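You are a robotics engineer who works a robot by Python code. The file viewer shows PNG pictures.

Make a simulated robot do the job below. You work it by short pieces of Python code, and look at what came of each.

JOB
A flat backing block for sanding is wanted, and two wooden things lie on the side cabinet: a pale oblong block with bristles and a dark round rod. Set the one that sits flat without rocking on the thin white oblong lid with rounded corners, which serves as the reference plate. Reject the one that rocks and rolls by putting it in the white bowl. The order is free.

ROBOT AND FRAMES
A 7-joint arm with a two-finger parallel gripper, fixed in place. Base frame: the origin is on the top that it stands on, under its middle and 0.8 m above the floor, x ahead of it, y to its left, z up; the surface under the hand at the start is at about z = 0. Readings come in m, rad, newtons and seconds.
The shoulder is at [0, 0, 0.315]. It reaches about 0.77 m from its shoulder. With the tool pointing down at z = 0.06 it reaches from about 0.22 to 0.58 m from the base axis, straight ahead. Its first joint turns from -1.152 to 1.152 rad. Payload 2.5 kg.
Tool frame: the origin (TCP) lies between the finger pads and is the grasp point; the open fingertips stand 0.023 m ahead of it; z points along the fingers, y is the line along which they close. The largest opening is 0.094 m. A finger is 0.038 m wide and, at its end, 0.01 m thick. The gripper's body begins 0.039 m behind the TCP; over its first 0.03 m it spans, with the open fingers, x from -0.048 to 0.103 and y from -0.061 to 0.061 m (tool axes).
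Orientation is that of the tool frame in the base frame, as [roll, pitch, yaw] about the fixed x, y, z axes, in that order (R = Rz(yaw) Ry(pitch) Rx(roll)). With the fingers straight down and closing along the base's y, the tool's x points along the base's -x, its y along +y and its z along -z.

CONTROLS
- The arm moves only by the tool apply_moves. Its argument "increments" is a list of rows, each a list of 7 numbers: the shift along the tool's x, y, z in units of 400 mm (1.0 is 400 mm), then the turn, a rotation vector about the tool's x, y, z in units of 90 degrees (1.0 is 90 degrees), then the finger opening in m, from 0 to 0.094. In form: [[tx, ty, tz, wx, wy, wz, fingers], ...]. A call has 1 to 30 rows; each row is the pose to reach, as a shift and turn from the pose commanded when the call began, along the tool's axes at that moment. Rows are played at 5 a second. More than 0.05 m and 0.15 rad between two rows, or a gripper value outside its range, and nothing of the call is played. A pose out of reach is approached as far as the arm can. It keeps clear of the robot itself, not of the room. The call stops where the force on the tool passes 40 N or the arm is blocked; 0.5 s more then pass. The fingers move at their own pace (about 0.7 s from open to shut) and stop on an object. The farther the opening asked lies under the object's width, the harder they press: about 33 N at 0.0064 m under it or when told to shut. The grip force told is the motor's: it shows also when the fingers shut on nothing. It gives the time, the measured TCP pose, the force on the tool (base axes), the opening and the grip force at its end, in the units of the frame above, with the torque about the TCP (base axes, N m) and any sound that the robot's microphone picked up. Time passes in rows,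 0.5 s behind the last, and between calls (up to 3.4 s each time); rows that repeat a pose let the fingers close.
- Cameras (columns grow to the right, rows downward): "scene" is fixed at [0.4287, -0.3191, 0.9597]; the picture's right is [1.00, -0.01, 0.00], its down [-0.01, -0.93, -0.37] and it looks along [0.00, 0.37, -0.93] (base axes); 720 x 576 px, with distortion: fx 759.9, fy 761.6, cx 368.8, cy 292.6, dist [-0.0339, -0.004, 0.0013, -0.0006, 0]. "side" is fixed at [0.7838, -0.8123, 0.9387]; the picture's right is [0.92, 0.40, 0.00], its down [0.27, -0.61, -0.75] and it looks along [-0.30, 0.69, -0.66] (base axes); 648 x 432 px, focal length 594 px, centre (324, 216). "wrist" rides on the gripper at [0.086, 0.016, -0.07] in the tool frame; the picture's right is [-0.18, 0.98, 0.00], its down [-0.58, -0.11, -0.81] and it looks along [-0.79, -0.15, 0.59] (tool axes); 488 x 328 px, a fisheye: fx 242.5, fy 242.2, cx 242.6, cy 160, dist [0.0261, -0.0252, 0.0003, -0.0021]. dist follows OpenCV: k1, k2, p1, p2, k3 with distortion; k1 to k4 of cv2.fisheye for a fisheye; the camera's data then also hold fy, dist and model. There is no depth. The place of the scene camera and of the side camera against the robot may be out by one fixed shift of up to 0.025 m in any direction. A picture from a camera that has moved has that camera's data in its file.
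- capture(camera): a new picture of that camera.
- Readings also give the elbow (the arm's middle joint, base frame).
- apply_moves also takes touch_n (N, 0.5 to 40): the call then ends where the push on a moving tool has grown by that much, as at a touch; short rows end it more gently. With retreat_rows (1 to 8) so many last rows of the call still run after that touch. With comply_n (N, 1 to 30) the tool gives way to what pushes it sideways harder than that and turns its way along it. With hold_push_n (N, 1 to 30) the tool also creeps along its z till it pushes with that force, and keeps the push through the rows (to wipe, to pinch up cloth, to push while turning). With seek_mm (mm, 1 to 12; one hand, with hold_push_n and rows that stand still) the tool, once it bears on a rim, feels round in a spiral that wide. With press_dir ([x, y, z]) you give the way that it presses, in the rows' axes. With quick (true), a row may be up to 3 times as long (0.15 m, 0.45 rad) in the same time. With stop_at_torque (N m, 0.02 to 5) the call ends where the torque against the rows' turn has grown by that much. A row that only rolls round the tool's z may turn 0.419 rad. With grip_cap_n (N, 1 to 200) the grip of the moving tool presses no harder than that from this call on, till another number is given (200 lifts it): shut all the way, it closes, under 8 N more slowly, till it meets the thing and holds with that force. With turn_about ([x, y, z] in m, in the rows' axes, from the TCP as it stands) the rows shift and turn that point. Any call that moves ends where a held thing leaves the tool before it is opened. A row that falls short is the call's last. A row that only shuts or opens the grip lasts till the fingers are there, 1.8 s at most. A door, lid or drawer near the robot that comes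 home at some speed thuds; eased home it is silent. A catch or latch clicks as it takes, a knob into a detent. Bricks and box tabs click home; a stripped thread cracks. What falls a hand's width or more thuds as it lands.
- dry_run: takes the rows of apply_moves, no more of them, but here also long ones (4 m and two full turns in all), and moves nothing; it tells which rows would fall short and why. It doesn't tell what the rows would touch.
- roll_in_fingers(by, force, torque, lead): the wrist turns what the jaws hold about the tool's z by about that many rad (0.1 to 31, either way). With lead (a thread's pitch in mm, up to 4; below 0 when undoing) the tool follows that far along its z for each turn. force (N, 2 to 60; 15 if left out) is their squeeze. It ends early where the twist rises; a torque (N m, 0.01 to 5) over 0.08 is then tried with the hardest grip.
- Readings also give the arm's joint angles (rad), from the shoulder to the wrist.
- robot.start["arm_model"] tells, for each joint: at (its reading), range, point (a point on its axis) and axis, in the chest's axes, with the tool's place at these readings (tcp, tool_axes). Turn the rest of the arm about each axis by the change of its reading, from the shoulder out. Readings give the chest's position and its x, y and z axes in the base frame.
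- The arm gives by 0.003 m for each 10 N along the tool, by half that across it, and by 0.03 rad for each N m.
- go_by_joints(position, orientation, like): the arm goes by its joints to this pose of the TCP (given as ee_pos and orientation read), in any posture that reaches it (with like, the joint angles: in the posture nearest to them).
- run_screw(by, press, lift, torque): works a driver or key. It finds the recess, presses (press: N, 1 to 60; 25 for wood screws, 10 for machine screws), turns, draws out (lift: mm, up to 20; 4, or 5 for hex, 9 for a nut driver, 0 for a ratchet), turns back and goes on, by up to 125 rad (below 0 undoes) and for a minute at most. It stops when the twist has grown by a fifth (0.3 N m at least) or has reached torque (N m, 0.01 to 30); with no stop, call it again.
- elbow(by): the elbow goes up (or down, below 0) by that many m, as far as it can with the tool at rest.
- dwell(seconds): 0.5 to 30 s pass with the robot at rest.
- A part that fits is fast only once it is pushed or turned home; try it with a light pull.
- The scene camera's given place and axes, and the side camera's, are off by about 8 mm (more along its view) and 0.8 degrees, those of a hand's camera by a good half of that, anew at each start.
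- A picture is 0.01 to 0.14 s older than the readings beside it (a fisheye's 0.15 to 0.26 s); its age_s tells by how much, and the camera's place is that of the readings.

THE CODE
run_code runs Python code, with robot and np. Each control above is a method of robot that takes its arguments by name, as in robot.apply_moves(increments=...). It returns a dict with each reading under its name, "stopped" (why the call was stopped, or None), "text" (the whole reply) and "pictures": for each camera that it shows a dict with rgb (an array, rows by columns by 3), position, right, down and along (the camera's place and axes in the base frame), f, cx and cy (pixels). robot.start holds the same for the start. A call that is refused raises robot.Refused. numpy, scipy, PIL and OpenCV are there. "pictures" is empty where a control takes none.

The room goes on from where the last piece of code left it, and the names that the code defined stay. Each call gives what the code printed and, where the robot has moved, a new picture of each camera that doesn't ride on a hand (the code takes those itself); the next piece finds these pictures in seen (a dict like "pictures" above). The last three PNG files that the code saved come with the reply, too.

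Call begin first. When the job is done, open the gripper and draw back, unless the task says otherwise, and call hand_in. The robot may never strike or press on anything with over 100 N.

Request:
begin()

```text
The code runs in /workdir/runs/start0.
t: 0.0
ee_pos: [0.2989, 0.0827, 0.3654]
orientation: [3.141, 0.0, -3.14]
force: [-0.1, -0.2, 0.4]
ft_torque: [-0.02, -0.01, 0.0]
width: 0.0941
finger_force: 0.1
joint angles: [-0.257, -0.026, 0.012, 1.951, 0.0, 1.216, 0.269]
elbow: [0.0174, 0.0038, 0.6169]
chest position: [-0.0006, -0.0001, 0.3146]
chest axes: [[1.0, -0.0002, 0.0], [0.0002, 1.0, 0.0], [0.0, 0.0, 1.0]]
at 0 s; pictures: scene, side
```

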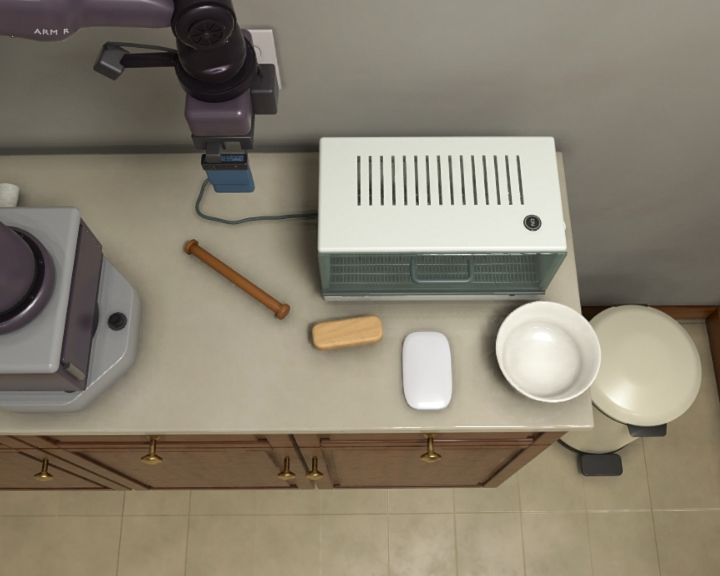

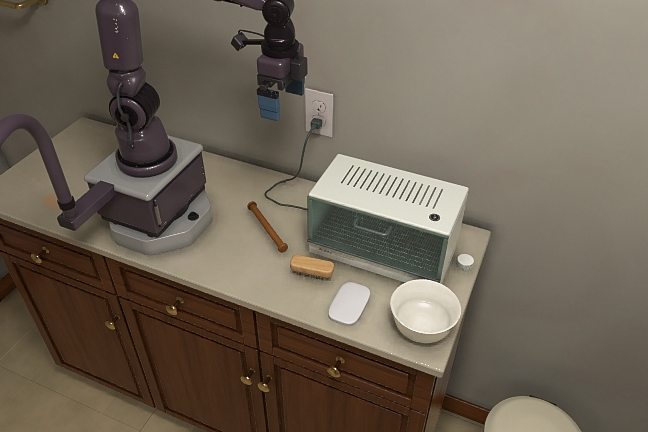

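```python
import cv2, numpy as np
from PIL import Image
print(robot.start.keys())
print(robot.start['arm_model'])
for k,v in robot.start['pictures'].items():
    print(k, {a:b for a,b in v.items() if a!='rgb'})
sc=robot.start['pictures']['scene']['rgb']; sd=robot.start['pictures']['side']['rgb']
Image.fromarray(sc[210:450,160:620]).resize((1380,720),Image.LANCZOS).save('a.png')
Image.fromarray(sd[180:360,230:490]).resize((1300,900),Image.LANCZOS).save('b.png')
w=robot.capture(camera='wrist')
print(w.keys())
print({a:b for a,b in w['pictures']['wrist'].items() if a!='rgb'})
Image.fromarray(w['pictures']['wrist']['rgb']).resize((976,656),Image.LANCZOS).save('c.png')
```

```text
dict_keys(['stopped', 'text', 't', 'ee_pos', 'orientation', 'force', 'ft_torque', 'width', 'finger_force', 'joint angles', 'elbow', 'chest position', 'chest axes', 'pictures', 'arm_model'])
{'at': [-0.25709, -0.02566, 0.01222, 1.95075, 0.00035, 1.21632, 0.26913], 'range': [[-1.11701, 1.11701], [-1.46608, 2.05949], [-2.56563, 2.56563], [0.03491, 2.56563], [-2.86234, 2.86234], [-2.00713, 2.00713], [-3.00197, 3.00197]], 'point': [[0.0, 0.0, -0.115], [0.0, 0.0, 0.0], [-0.0022, -0.0006, 0.09], [0.0189, 0.0053, 0.3006], [0.1149, 0.0318, 0.293], [0.2993, 0.0827, 0.2222], [0.2993, 0.0827, 0.1582]], 'axis': [[0.0, 0.0, -1.0], [-0.2543, 0.9671, 0.0], [-0.0248, -0.0065, 0.9997], [-0.266, 0.964, -0.0003], [0.9041, 0.2494, -0.347], [-0.2659, 0.964, 0.0], [0.0001, 0.0, -1.0]], 'slides': [False, False, False, False, False, False, False], 'tcp': [0.2993, 0.0827, 0.0512], 'tool_axes': [[-1.0, 0.0, -0.0001], [0.0, 1.0, 0.0], [0.0001, 0.0, -1.0]]}
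scene {'position': array([ 0.4287, -0.3191,  0.9597]), 'right': array([ 1.    , -0.0072,  0.    ]), 'down': array([-0.0067, -0.9286, -0.3711]), 'along': array([ 0.0027,  0.3711, -0.9286]), 'f': 759.9, 'cx': 368.8, 'cy': 292.6, 'fy': 761.6, 'dist': array([-0.0339, -0.004 ,  0.0013, -0.0006,  0.    ]), 'model': 'radial', 'age_s': 0.05}
wrist {'position': array([0.2129, 0.0983, 0.4365]), 'right': array([1.854e-01, 9.827e-01, 1.000e-04]), 'down': array([ 0.5812, -0.1097,  0.8064]), 'along': array([ 0.7923, -0.1495, -0.5914]), 'f': 242.5, 'cx': 242.6, 'cy': 160.0, 'fy': 242.2, 'dist': array([ 0.0261, -0.0252,  0.0003, -0.0021]), 'model': 'fisheye', 'age_s': 0.206}
side {'position': array([ 0.7838, -0.8123,  0.9387]), 'right': array([0.9161, 0.401 , 0.    ]), 'down': array([ 0.2653, -0.606 , -0.7499]), 'along': array([-0.3007,  0.687 , -0.6615]), 'f': 593.5, 'cx': 324.0, 'cy': 216.0, 'age_s': 0.026}
dict_keys(['stopped', 'text', 'taken', 'pictures'])
{'position': array([0.2129, 0.0983, 0.4365]), 'right': array([1.854e-01, 9.827e-01, 1.000e-04]), 'down': array([ 0.5812, -0.1097,  0.8064]), 'along': array([ 0.7923, -0.1495, -0.5914]), 'f': 242.5, 'cx': 242.6, 'cy': 160.0, 'fy': 242.2, 'dist': array([ 0.0261, -0.0252,  0.0003, -0.0021]), 'model': 'fisheye', 'age_s': 0.206}
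at 0 s; pictures: a.png, b.png, c.png
```

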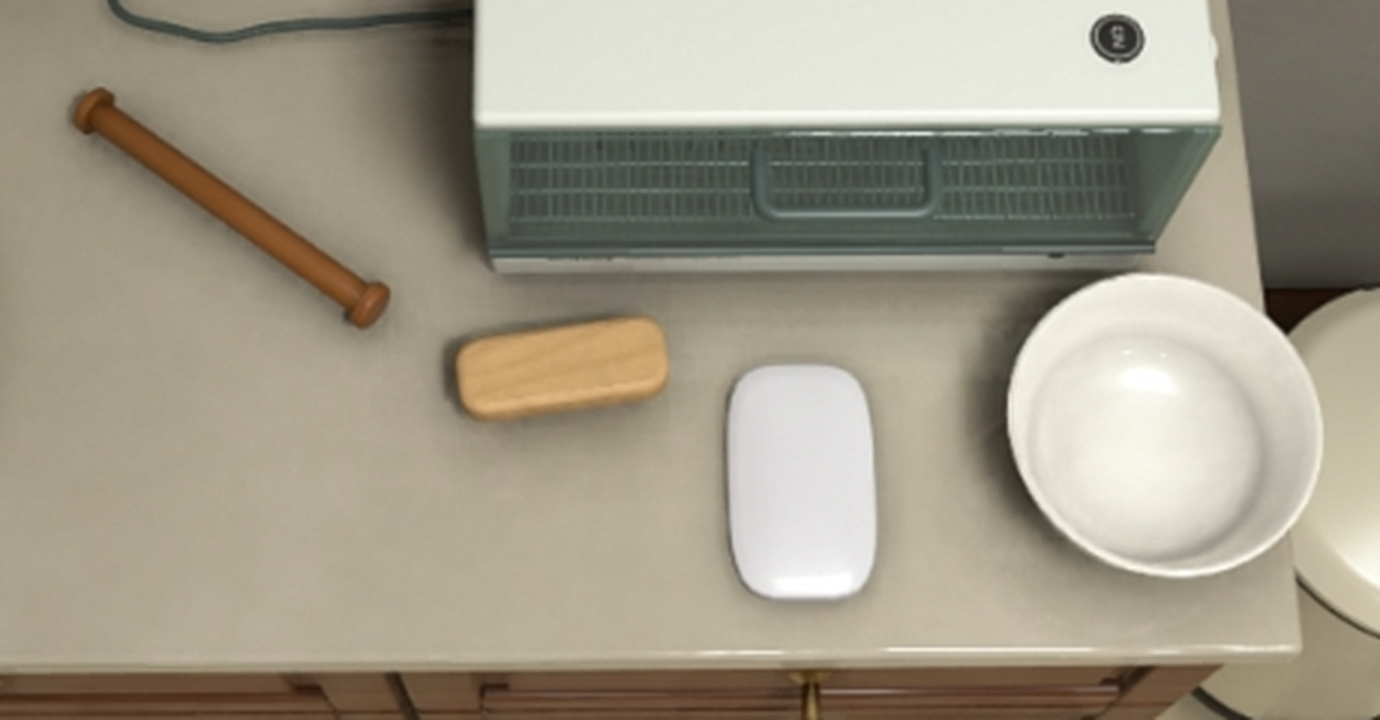

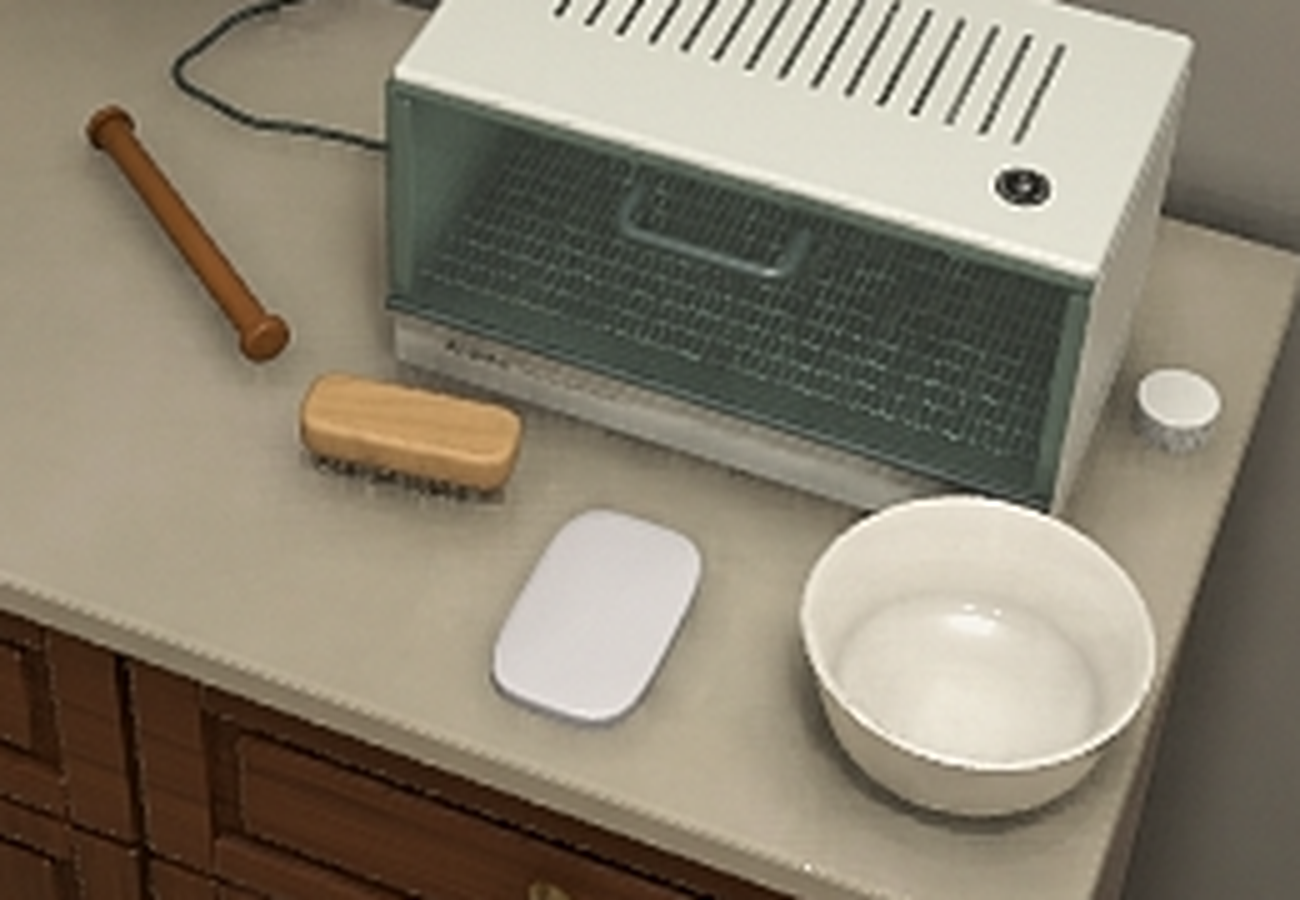

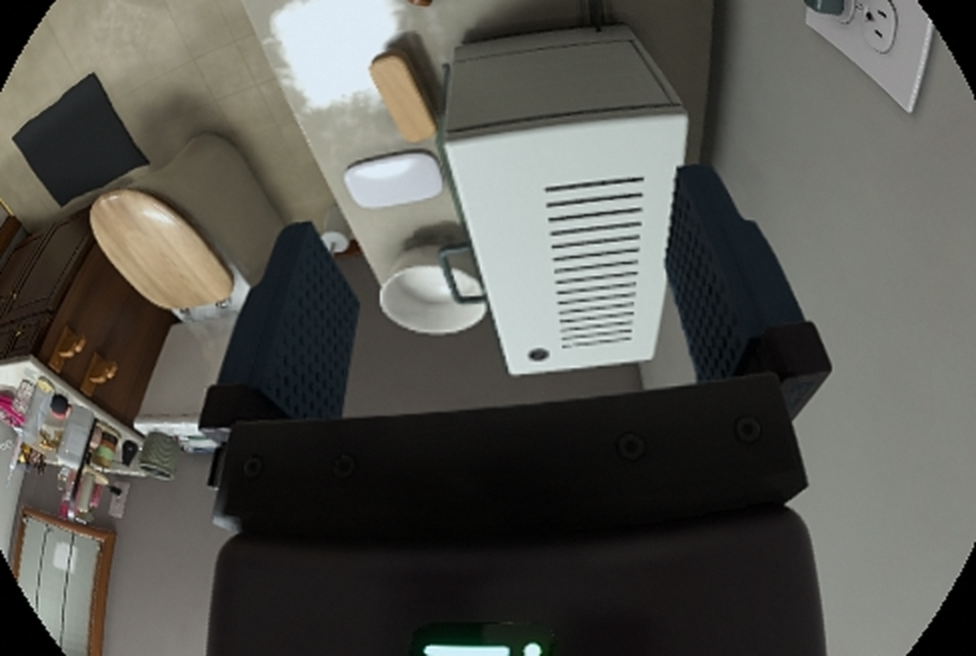

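```python
from scipy.spatial.transform import Rotation as Rot
def ray(c,u,v):
    fy=c.get('fy',c['f'])
    K=np.array([[c['f'],0,c['cx']],[0,fy,c['cy']],[0,0,1.]])
    p=np.array([[[u,v]]],float)
    if c.get('model')=='fisheye':
        n=cv2.fisheye.undistortPoints(p,K,np.array(c['dist'],float))[0,0]
    elif 'dist' in c:
        n=cv2.undistortPoints(p,K,np.array(c['dist'],float))[0,0]
    else:
        n=np.array([(u-c['cx'])/c['f'],(v-c['cy'])/fy])
    d=n[0]*np.array(c['right'])+n[1]*np.array(c['down'])+np.array(c['along'])
    return np.array(c['position'],float),d/np.linalg.norm(d)
def onz(c,u,v,z):
    o,d=ray(c,u,v); return o+d*(z-o[2])/d[2]
def tri(obs):
    A=np.zeros((3,3));b=np.zeros(3);rs=[]
    for c,u,v in obs:
        o,d=ray(c,u,v);M=np.eye(3)-np.outer(d,d);A+=M;b+=M@o;rs.append((o,M))
    p=np.linalg.solve(A,b)
    return p,[round(float(np.linalg.norm(M@(p-o))),4) for o,M in rs]
def proj(c,P):
    P=np.atleast_2d(np.array(P,float))-np.array(c['position'])
    X=np.stack([P@np.array(c['right']),P@np.array(c['down']),P@np.array(c['along'])],1)
    fy=c.get('fy',c['f'])
    K=np.array([[c['f'],0,c['cx']],[0,fy,c['cy']],[0,0,1.]])
    if c.get('model')=='fisheye':
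        r=np.hypot(X[:,0],X[:,1]);th=np.arctan2(r,X[:,2]);k=c['dist']
        td=th*(1+k[0]*th**2+k[1]*th**4+k[2]*th**6+k[3]*th**8)
        return np.stack([c['f']*td*X[:,0]/r+c['cx'],fy*td*X[:,1]/r+c['cy']],1)
    d=np.array(c.get('dist',np.zeros(5)),float)
    return cv2.projectPoints(X.reshape(-1,1,3),np.zeros(3),np.zeros(3),K,d)[0].reshape(-1,2)
np.set_printoptions(precision=4,suppress=True)
S=robot.start['pictures']['scene'];D=robot.start['pictures']['side'];W0=robot.start['pictures']['wrist']
a=lambda x,y:(S,160+(x+.5)/3-.5,210+(y+.5)/3-.5)
b=lambda x,y:(D,230+(x+.5)/5-.5,180+(y+.5)/5-.5)
for n,p,q in [('rodA',(93,110),(111,128)),('rodB',(368,304),(265,337)),('brush top',(562,364),(413,417)),('lid',(802,482),(598,612)),('bowl rim c',(1165,424),(978,632)),('oven TL',(476,124),(395,76)),('oven TR',(1219,123),(1096,274)),('oven BL',(494,272),(398,360)),('on',(1117,38),(1023,187)),('handleL',(765,213),(628,233)),('handleR',(933,211),(782,273))]:
    print(n,*tri([a(*p),b(*q)]))
```

```text
rodA [ 0.1791  0.1359 -0.005 ] [0.0036, 0.0036]
rodB [ 0.3108  0.0407 -0.0113] [0.0034, 0.0034]
brush top [0.4002 0.006  0.006 ] [0.0025, 0.0025]
lid [ 0.5066 -0.0402 -0.0238] [0.0027, 0.0027]
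bowl rim c [ 0.6613 -0.028   0.0232] [0.0009, 0.0009]
oven TL [0.3708 0.0555 0.1513] [0.0019, 0.0019]
oven TR [0.6668 0.0601 0.1435] [0.0016, 0.0016]
oven BL [ 0.3678  0.0601 -0.0211] [0.0027, 0.0027]
on [0.6279 0.0953 0.1471] [0.0007, 0.0007]
handleL [0.4854 0.0285 0.1263] [0.0005, 0.0005]
handleR [0.5515 0.0274 0.13  ] [0.0005, 0.0005]
at 0 s; pictures: none, as the robot has not moved
```

```python
st={'r':robot.start}
log=[]
def pose(r=None):
    r=r or st['r']
    return np.array(r['ee_pos'],float),Rot.from_euler('xyz',r['orientation'])
R0=Rot.from_matrix(np.array([[-1,0,0],[0,1,0],[0,0,-1.]]))
def ori(yaw=0,pitch=0,roll=0):
    # base-frame turns (deg): roll about x, pitch about y, then yaw about z
    return Rot.from_euler('z',yaw,degrees=True)*Rot.from_euler('y',pitch,degrees=True)*Rot.from_euler('x',roll,degrees=True)*R0
st['w']=0.094
def rows_to(wps,w=None,step=0.03,astep=0.11,hold=0):
    p0,r0=pose(); w=st['w'] if w is None else w
    rows=[];pp,rp=p0,r0
    for p,r in wps:
        p=np.array(p,float); r=rp if r is None else r
        dv=(rp.inv()*r).as_rotvec()
        n=int(max(1,np.ceil(np.linalg.norm(p-pp)/step),np.ceil(np.linalg.norm(dv)/astep)))
        for i in range(1,n+1):
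            pi=pp+(p-pp)*i/n; ri=rp*Rot.from_rotvec(dv*i/n)
            rows.append(list(r0.inv().apply(pi-p0)/0.4)+list((r0.inv()*ri).as_rotvec()/(np.pi/2))+[w])
        pp,rp=p,r
    rows+= [rows[-1]]*hold
    return [[float(x) for x in r] for r in rows]
def rep(r):
    print('t',r['t'],'pos',r['ee_pos'],'ori',r['orientation'],'F',r['force'],'T',r['ft_torque'],'w',r['width'],'gf',r['finger_force'],'stopped',r['stopped'])
    extra=[l for l in r['text'].split('\n') if not l.split(':')[0] in ('t','ee_pos','orientation','force','ft_torque','width','finger_force','chest position','chest axes')]
    print('   ',' | '.join(extra))
def go(p,r=None,w=None,step=0.03,astep=0.11,hold=0,via=[],**kw):
    rows=rows_to(list(via)+[(p,r)],w,step,astep,hold)
    res=robot.apply_moves(increments=rows,**kw)
    if w is not None: st['w']=w
    st['r']=res; rep(res); return res
def dry(p,r=None,via=[]):
    print(robot.dry_run(increments=rows_to(list(via)+[(p,r)],None,0.05,0.15))['text'])
def cap(c,name=None,scale=2,crop=None):
    pic=robot.capture(camera=c)['pictures'][c]
    if name: save(pic,name,scale,crop)
    return pic
def save(pic,name,scale=2,crop=None):
    im=pic['rgb']
    if crop: im=im[crop[1]:crop[3],crop[0]:crop[2]]
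    Image.fromarray(im).resize((int(im.shape[1]*scale),int(im.shape[0]*scale)),Image.LANCZOS).save(name)
go([0.30,-0.08,0.26],ori(0,15),hold=2)
W1=cap('wrist','a.png',3)
S1=cap('scene');D1=cap('side');P1=pose()
```

```text
t 1.9 pos [0.3012, -0.0802, 0.2593] ori [-3.141, -0.261, 3.141] F [0.5, -0.8, 0.2] T [0.0, 0.01, 0.0] w 0.0941 gf 0.1 stopped None
    mean force: [-0.21, -0.62, -0.77] | joint angles: [0.04, 0.276, -0.215, 1.993, -0.007, 1.129, -0.25] | elbow: [0.1063, -0.0105, 0.5972] | joints allow a turn about the tool's z of: [4.363, -2.967]
at 2 s; pictures: scene, side, a.png
```

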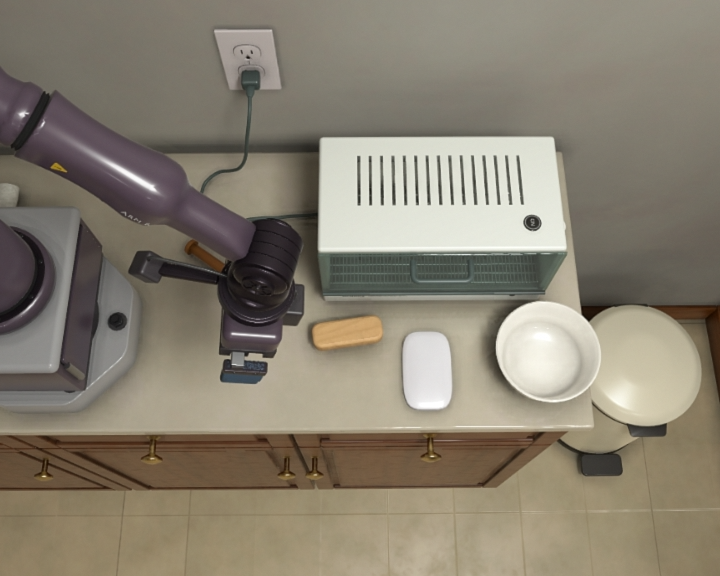

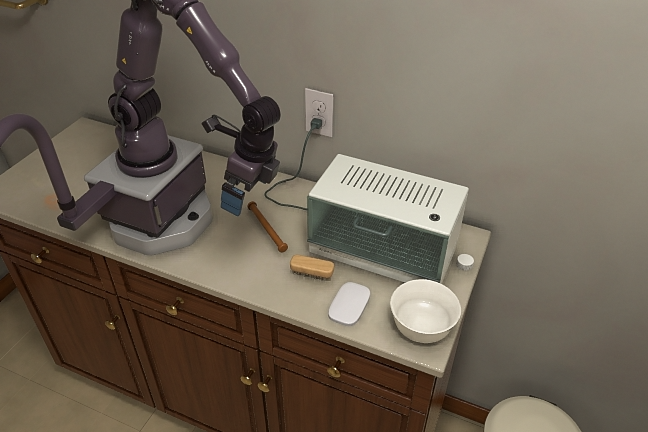

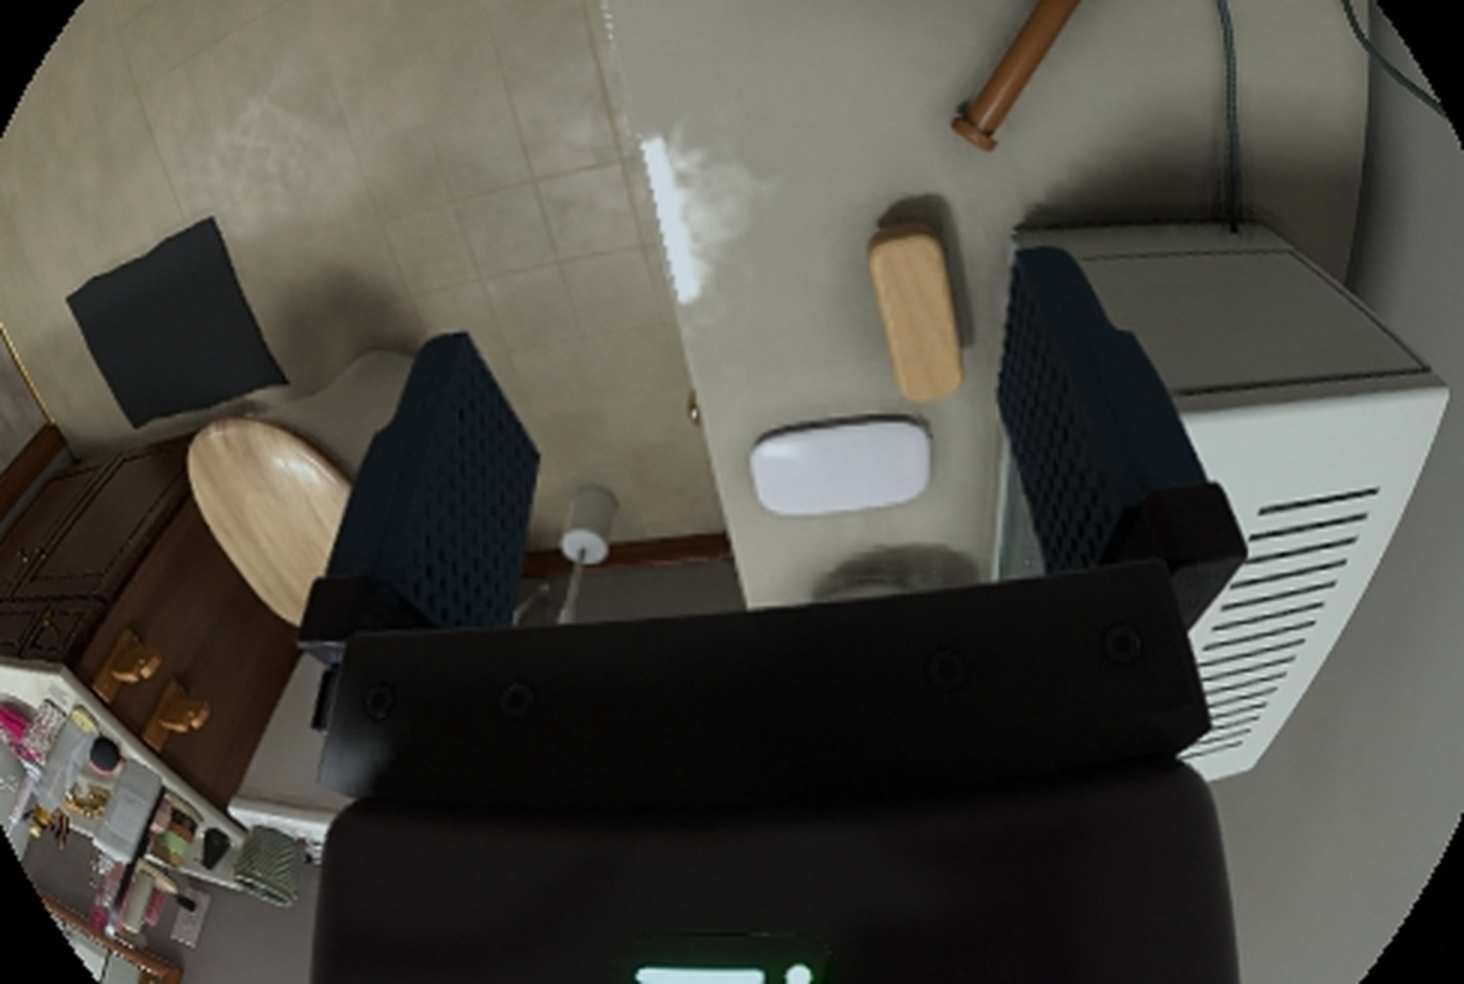

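```python
go([0.33,-0.07,0.12],ori(0,0),hold=3)
W2=cap('wrist','a.png',3);S2=cap('scene');D2=cap('side');P2=pose()
go([0.45,-0.08,0.13],ori(0,0),hold=3)
W3=cap('wrist','b.png',3);S3=cap('scene');D3=cap('side');P3=pose()
go([0.55,-0.08,0.19],ori(0,-10),hold=3)
W4=cap('wrist','c.png',3);S4=cap('scene');D4=cap('side');P4=pose()
```

```text
t 3.6 pos [0.3311, -0.069, 0.1219] ori [-3.136, 0.002, 3.141] F [0.8, -0.3, 0.2] T [-0.01, 0.01, 0.02] w 0.0941 gf 0.0 stopped None
    mean force: [0.1, 0.08, -0.56] | joint angles: [0.106, 0.574, -0.117, 2.129, 0.141, 0.442, -0.333] | elbow: [0.1832, -0.0237, 0.5524] | joints allow a turn about the tool's z of: [4.189, -3.665]
t 5.1 pos [0.4479, -0.0804, 0.1289] ori [3.134, -0.001, -3.141] F [0.5, -0.3, 1.0] T [0.03, -0.02, -0.03] w 0.0941 gf 0.0 stopped None
    mean force: [0.66, 0.14, 0.1] | joint angles: [0.094, 0.805, -0.117, 1.604, 0.134, 0.744, -0.276] | elbow: [0.2349, -0.0278, 0.5014] | joints allow a turn about the tool's z of: [3.84, -3.491]
t 6.6 pos [0.5496, -0.0796, 0.1896] ori [-3.139, 0.176, -3.141] F [-0.6, -0.3, 0.2] T [0.0, 0.03, 0.0] w 0.0941 gf 0.0 stopped None
    mean force: [0.27, 0.18, -0.02] | joint angles: [0.089, 0.895, -0.11, 1.194, 0.14, 0.887, -0.23] | elbow: [0.2492, -0.0278, 0.4818] | joints allow a turn about the tool's z of: [3.665, -3.316]
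at 7 s; pictures: scene, side, a.png, b.png, c.png
```

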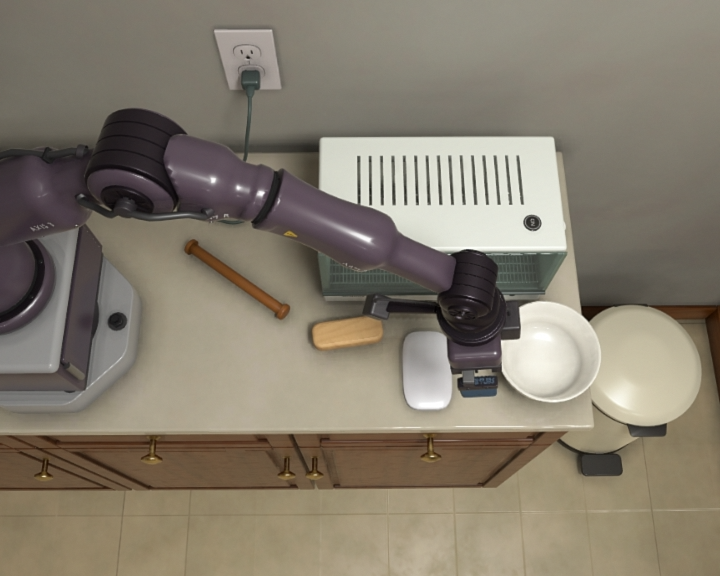

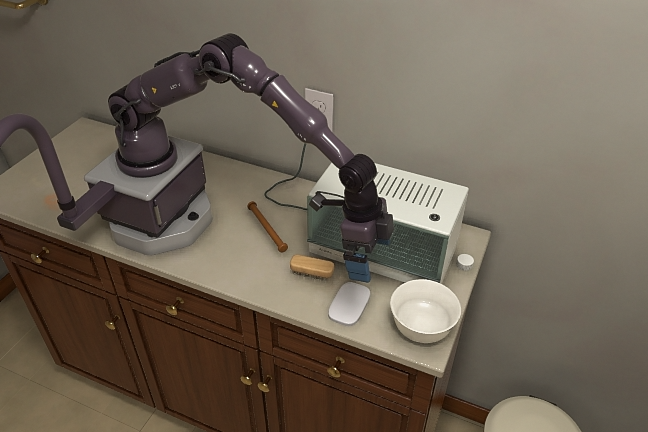

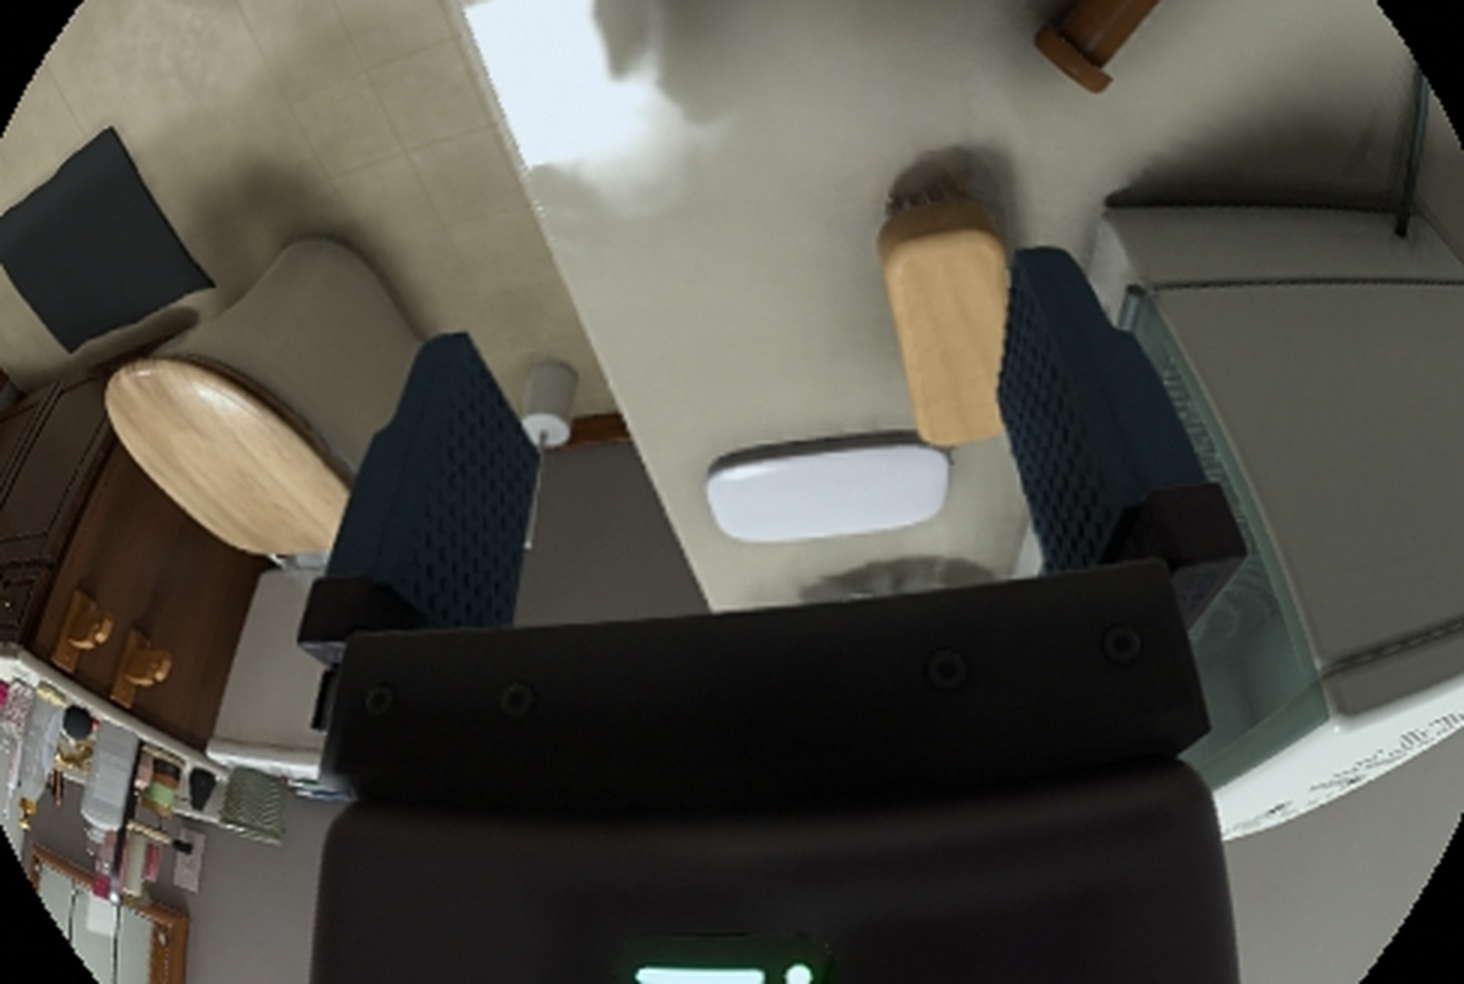

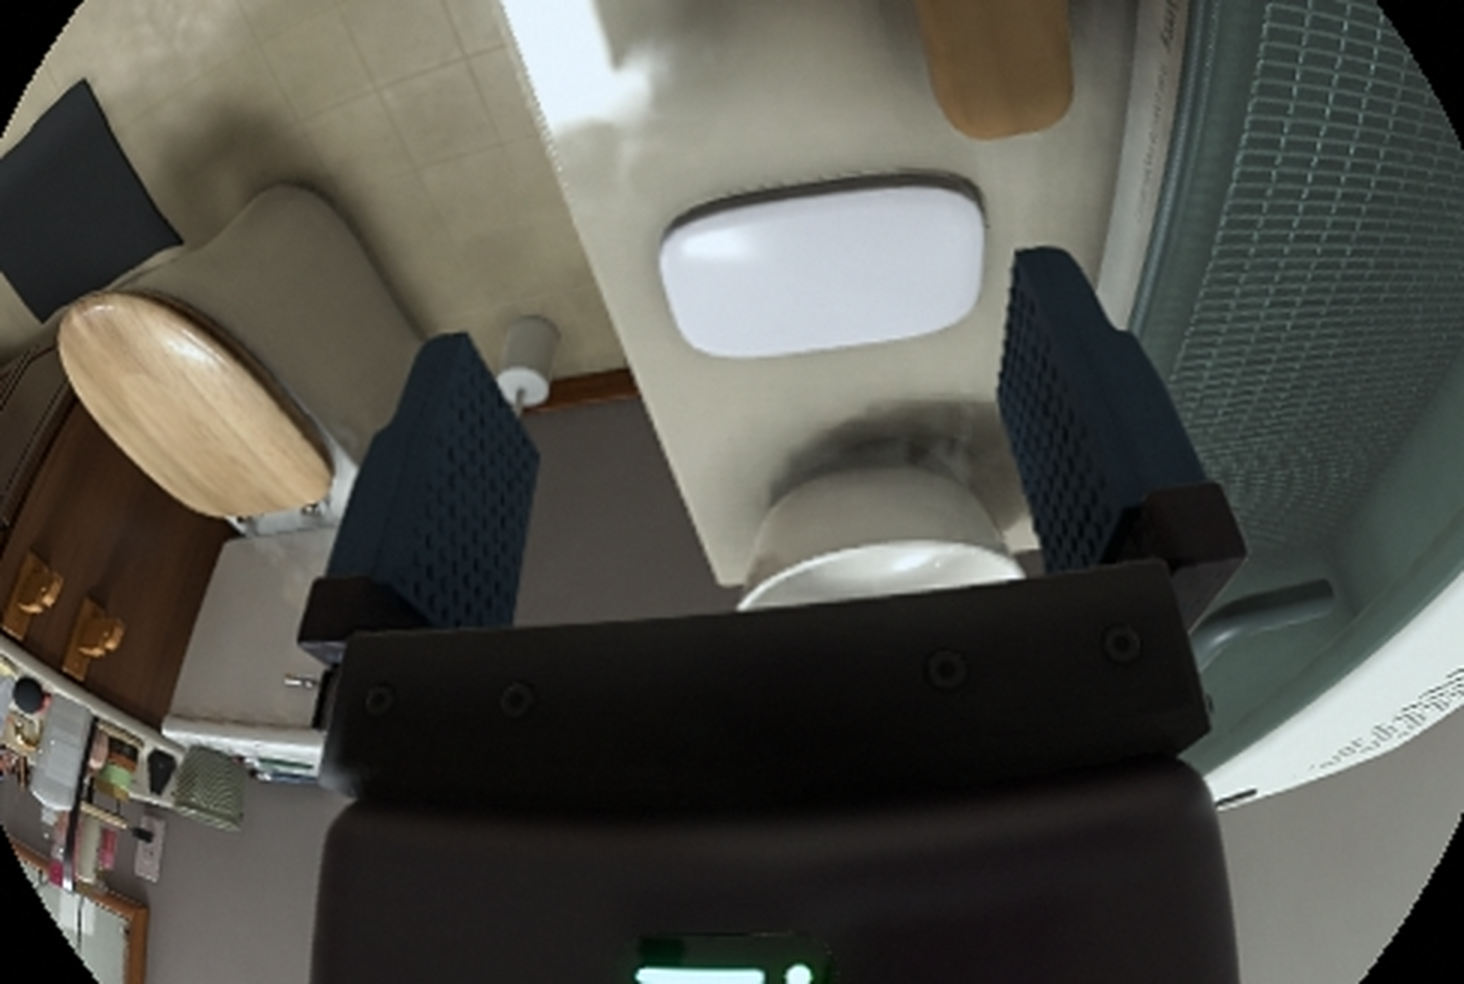

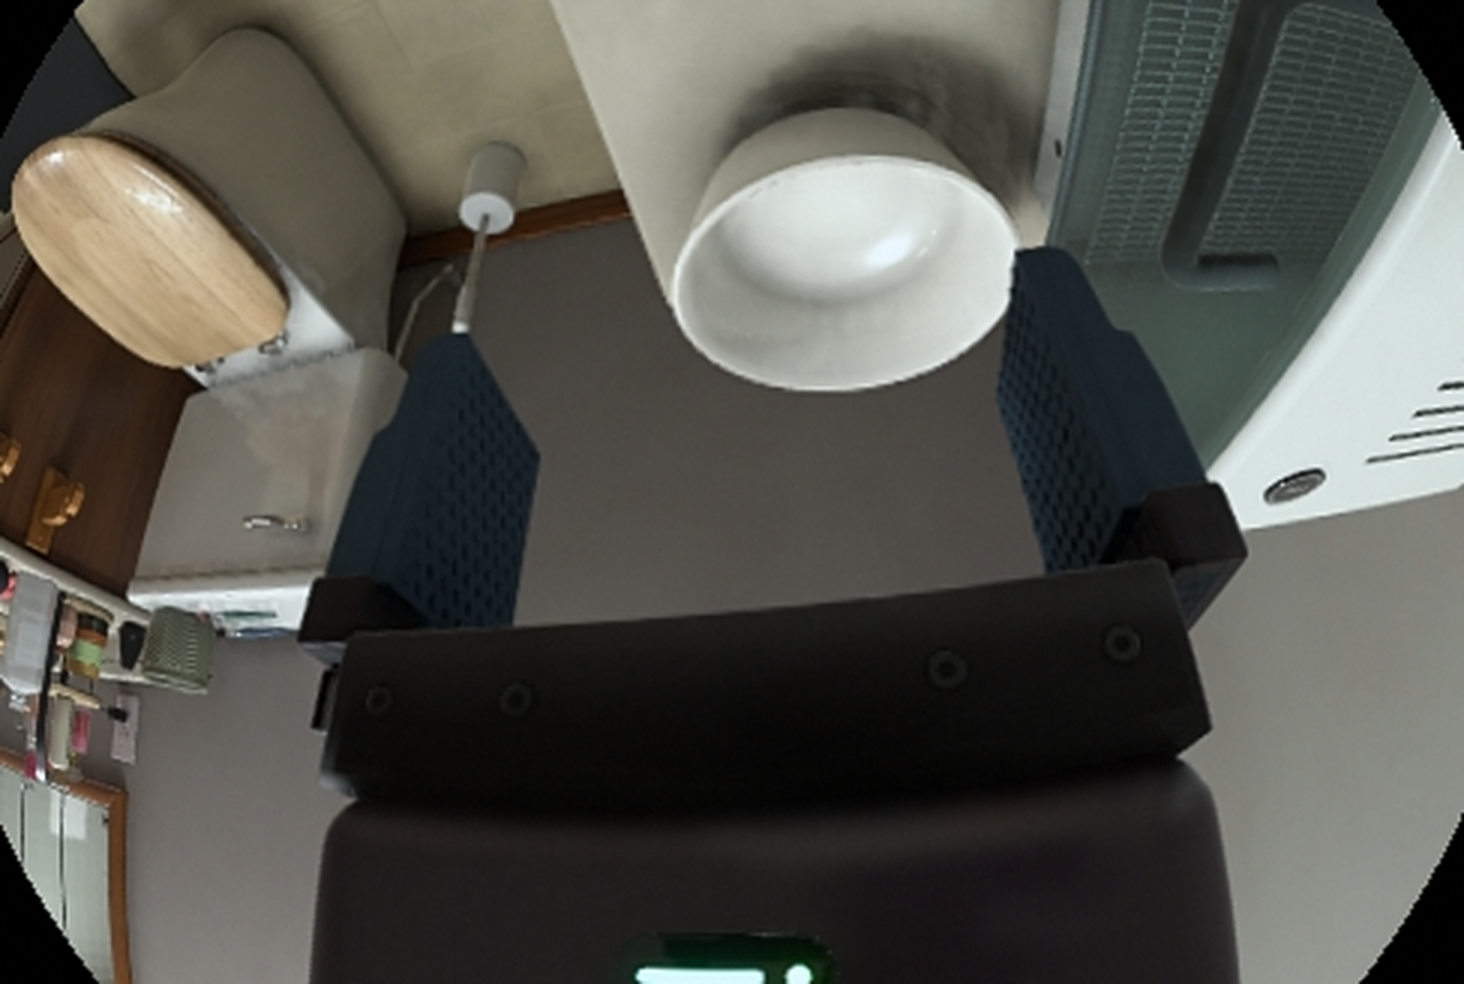

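```python
P0=pose(robot.start)
sets=[(S,D,P0),(S1,D1,P1),(S2,D2,P2),(S3,D3,P3),(S4,D4,P4)]
def tips(P,w=0.094):
    p,r=P
    return p+r.apply([[0.019,-w/2-0.01,0.023],[-0.019,-w/2-0.01,0.023],[0.019,-w/2,0.023],[-0.019,-w/2,0.023]])
org={}
for ci,nm in ((0,'a.png'),(1,'b.png')):
    tiles=[]
    for i,s in enumerate(sets):
        c=s[ci];uv=proj(c,tips(s[2]));m=uv.mean(0).astype(int)
        x0,y0=m[0]-35,m[1]-40;org[ci,i]=(x0,y0)
        t=cv2.resize(c['rgb'][y0:y0+70,x0:x0+70],None,fx=7,fy=7,interpolation=cv2.INTER_CUBIC)
        for q in uv: cv2.circle(t,(int((q[0]-x0+.5)*7),int((q[1]-y0+.5)*7)),3,(255,0,0),-1)
        tiles.append(t)
    tiles.append(np.zeros_like(t))
    Image.fromarray(np.vstack([np.hstack(tiles[:3]),np.hstack(tiles[3:])])).save(nm)
```

```text
at 7 s; pictures: a.png, b.png
```

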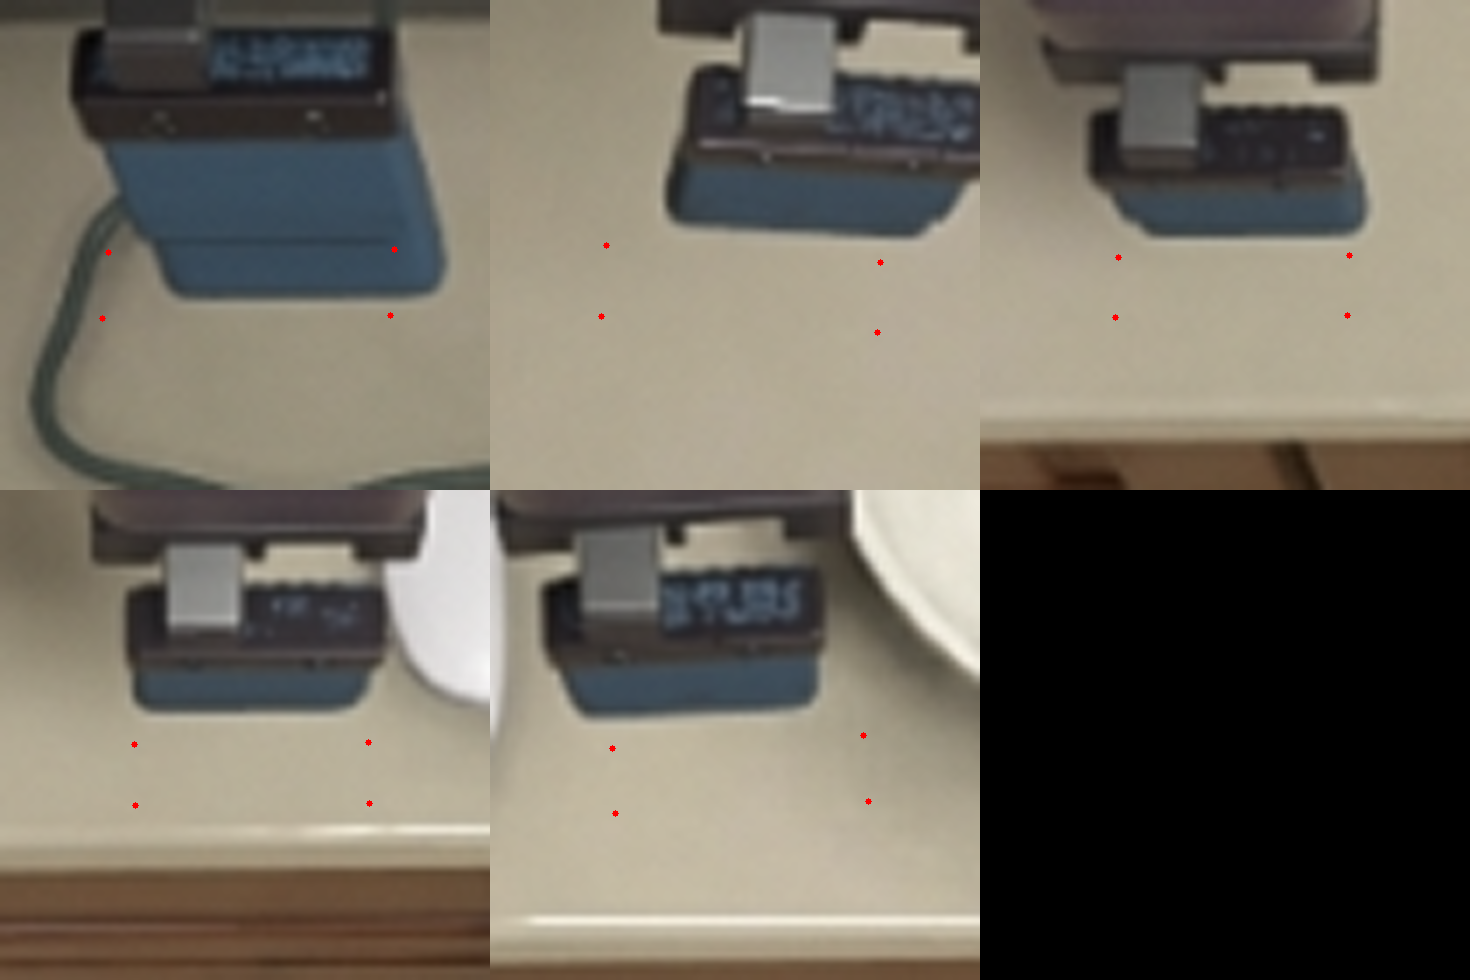

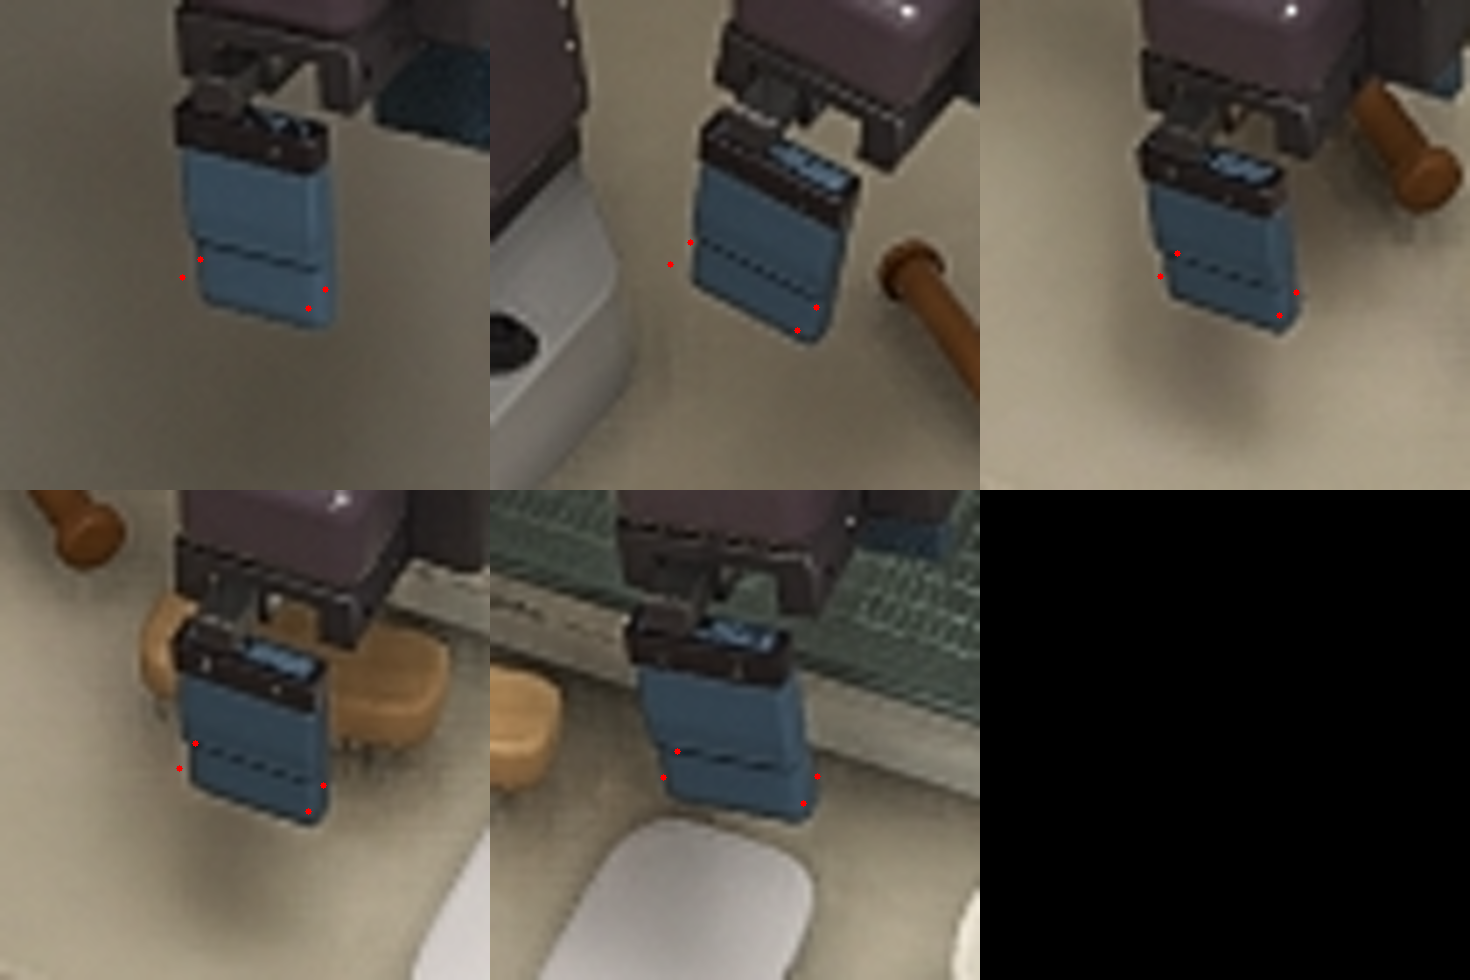

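```python
from scipy.optimize import least_squares
obsS=[(297,297),(308,229),(271,237),(250,222),(206,222)]
obsD=[(260,315),(260,314),(247,316),(251,316),(244,321)]
tp=[tips(s[2])[:2].mean(0) for s in sets]
uvS=[np.array(org[0,i])+np.array(o)/7-.5 for i,o in enumerate(obsS)]
uvD=[np.array(org[1,i])+np.array(o)/7-.5 for i,o in enumerate(obsD)]
def adj(c,x):
    r=Rot.from_rotvec(x[3:6]);d=dict(c);d['position']=np.array(c['position'])+x[:3]
    for k in('right','down','along'): d[k]=r.apply(c[k])
    return d
def adjw(c,x):
    B=np.stack([c['right'],c['down'],c['along']],1)
    return adj(c,np.r_[B@x[:3],B@x[3:6]])
w3=lambda x,y:((x+.5)/3-.5,(y+.5)/3-.5)
w2=lambda x,y:((x+.5)/2-.5,(y+.5)/2-.5)
Ws=[W0,W1,W2,W3,W4]
pts={
'rodA':[('S',a(93,110)[1:]),('D',b(111,128)[1:])],
'rodB':[('S',a(368,304)[1:]),('D',b(265,337)[1:]),(1,w3(974,133)),(2,w3(1074,60))],
'brush':[('S',a(562,364)[1:]),('D',b(413,417)[1:]),(1,w3(918,320))],
'lid':[('S',a(802,482)[1:]),('D',b(598,612)[1:]),(1,w3(843,467)),(2,w3(832,495)),(3,w3(828,275)),(0,w2(394,181))],
'ovenTL':[('S',a(476,124)[1:]),('D',b(395,76)[1:]),(0,w2(445,140)),(2,w3(1335,725))],
'ovenTR':[('S',a(1219,123)[1:]),('D',b(1096,274)[1:]),(0,w2(510,374))],
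'ovenBL':[('S',a(494,272)[1:]),('D',b(398,360)[1:]),(1,w3(1014,233)),(2,w3(1104,208))],
'on':[('S',a(1117,38)[1:]),('D',b(1023,187)[1:]),(0,w2(538,354)),(4,w3(1295,486))],
'handleR':[('S',a(933,211)[1:]),('D',b(782,273)[1:]),(4,w3(1178,275)),(0,w2(460,300))],
'handleL':[('S',a(765,213)[1:]),('D',b(628,233)[1:]),(0,w2(443,252))],
'corner':[('S',a(1299,655)[1:]),(3,w3(722,585))],
}
names=list(pts)
def cams(x):
    sh=x[18:21]
    d={'S':adj(S,x[:6]+np.r_[sh,0,0,0]),'D':adj(D,x[6:12]+np.r_[sh,0,0,0])}
    for i,w in enumerate(Ws): d[i]=adjw(w,x[12:18])
    return d
def res(x):
    C=cams(x);r=[]
    for i in range(5):
        r+=list((proj(C['S'],tp[i])[0]-uvS[i])/0.8)+list((proj(C['D'],tp[i])[0]-uvD[i])/0.8)
    for j,n in enumerate(names):
        for k,uv in pts[n]: r+=list((proj(C[k],x[21+3*j:24+3*j])[0]-uv)/1.2)
    r+=list(x[:3]/0.008)+list(x[3:6]/0.012)+list(x[6:9]/0.008)+list(x[9:12]/0.012)+list(x[12:15]/0.004)+list(x[15:18]/0.008)+list(x[18:21]/0.015)
    return np.array(r)
C0=cams(np.zeros(21))
x0=np.r_[np.zeros(21),np.concatenate([tri([(C0[k],*uv) for k,uv in pts[n]])[0] for n in names])]
sol=least_squares(res,x0,loss='soft_l1');X=sol.x
print(X[:21],np.round(res(X),1))
for j,n in enumerate(names): print(n,X[21+3*j:24+3*j])
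CC=cams(X);Sc=CC['S'];Dc=CC['D']
```

```text
[-0.0022 -0.011   0.0224 -0.0014 -0.0048 -0.0034  0.0016  0.0046 -0.0059
  0.0053 -0.0028  0.0035 -0.0027 -0.0021 -0.0033 -0.003   0.005   0.0074
 -0.0021 -0.0107  0.0127] [ 0.3 -0.1  0.2  0.5 -1.7  0.6 -0.3  0.3  0.4 -1.2  0.5 -0.7 -1.3  0.3
 -0.1  0.2  0.5  0.3  0.6 -0.1 -0.   0.   0.  -0.   0.3  0.8 -0.2 -0.4
  0.5  0.3  0.1 -0.2 -0.1  0.5 -0.5  0.4  1.2  0.4 -0.1 -0.8  0.4 -0.2
  0.6  0.7 -0.7 -0.1 -0.7 -0.1  0.3 -0.5  0.  -0.  -0.2 -0.1 -0.1  0.3
  0.  -0.1  0.2 -0.2 -0.3  0.2 -0.1 -0.   0.1  0.1 -0.1 -0.1 -0.2  0.1
  0.2 -0.1 -0.1  0.4  0.   0.   0.5 -0.1  0.1  0.2 -0.1 -0.4 -0.  -0.
 -0.2 -0.2 -0.   0.6  0.6 -0.1 -0.5 -0.3 -0.2 -0.4  0.2 -0.5 -0.8 -0.2
 -0.3 -1.4  2.8 -0.1 -0.4 -0.3  0.2  0.6 -0.7  0.4 -0.2  0.3 -0.7 -0.5
 -0.8 -0.4  0.6  0.9 -0.1 -0.7  0.8]
rodA [0.1796 0.1237 0.0117]
rodB [0.3146 0.0214 0.0156]
brush [ 0.4031 -0.0128  0.0305]
lid [ 0.5104 -0.059   0.0057]
ovenTL [0.3721 0.0414 0.1699]
ovenTR [0.6686 0.0388 0.1723]
ovenBL [0.3713 0.0421 0.0044]
on [0.6302 0.0748 0.1744]
handleR [0.5542 0.0092 0.1551]
handleL [0.4881 0.0095 0.1524]
corner [ 0.7287 -0.1383 -0.0027]
at 7 s; pictures: none, as the robot has not moved
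```

```python
A=lambda x,y:a(x,y)[1:];B=lambda x,y:b(x,y)[1:]
print('brush', [onz(Sc,*A(*q),0.030) for q in [(457,383),(668,353),(556,326),(568,410),(490,336),(630,317),(500,420),(640,402)]])
print('lid',[onz(Sc,*A(*q),0.004) for q in [(800,364),(806,601),(727,482),(876,482)]])
print('rod',[onz(Sc,*A(*q),0.012) for q in [(82,101),(379,312),(103,89),(81,131),(384,284),(354,326),(235,192),(218,217)]])
# bowl rim fit
rimS=[A(*q) for q in [(1008,410),(1145,273),(1323,440),(1180,577),(1050,315),(1270,325),(1285,535),(1060,525)]]
rimD=[B(*q) for q in [(801,615),(965,495),(1157,650),(995,772),(860,523),(1090,540),(1110,735),(870,725)]]
rimW=[w3(*q) for q in [(672,290),(860,155),(830,391),(730,192),(970,190),(720,362),(950,358)]]
def rr(x):
    r=[]
    for c,L in((Sc,rimS),(Dc,rimD),(CC[4],rimW)):
        for q in L: r.append(np.linalg.norm(onz(c,*q,x[2])[:2]-x[:2])-x[3])
    return r
s=least_squares(rr,[0.66,-0.04,0.05,0.07]);print('bowl',s.x,np.round(rr(s.x),4));bowl=s.x
save(S,'a.png',8,(480,290,620,415));save(D,'b.png',10,(375,265,475,355));save(D,'c.png',12,(235,190,345,290))
```

```text
brush [array([ 0.3566, -0.0203,  0.03  ]), array([ 0.4507, -0.007 ,  0.03  ]), array([0.4006, 0.0062, 0.03  ]), array([ 0.406 , -0.0333,  0.03  ]), array([0.371 , 0.0017, 0.03  ]), array([0.4339, 0.0102, 0.03  ]), array([ 0.3759, -0.0376,  0.03  ]), array([ 0.4379, -0.0299,  0.03  ])]
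lid [array([ 0.5119, -0.0039,  0.004 ]), array([ 0.5104, -0.114 ,  0.004 ]), array([ 0.4769, -0.0595,  0.004 ]), array([ 0.544 , -0.0601,  0.004 ])]
rod [array([0.1741, 0.1284, 0.012 ]), array([0.319 , 0.0202, 0.012 ]), array([0.1837, 0.1346, 0.012 ]), array([0.1749, 0.1127, 0.012 ]), array([0.3209, 0.0339, 0.012 ]), array([0.3077, 0.0135, 0.012 ]), array([0.2497, 0.0806, 0.012 ]), array([0.2424, 0.068 , 0.012 ])]
bowl [ 0.6634 -0.0512  0.0613  0.0675] [ 0.0006  0.0012 -0.0002 -0.      0.0002 -0.0011  0.0001 -0.0009  0.0012
  0.0014  0.0003  0.0023 -0.0002 -0.0005 -0.0002 -0.0001 -0.001  -0.0001
  0.001   0.0009 -0.0029 -0.0021  0.0002]
at 7 s; pictures: a.png, b.png, c.png
```

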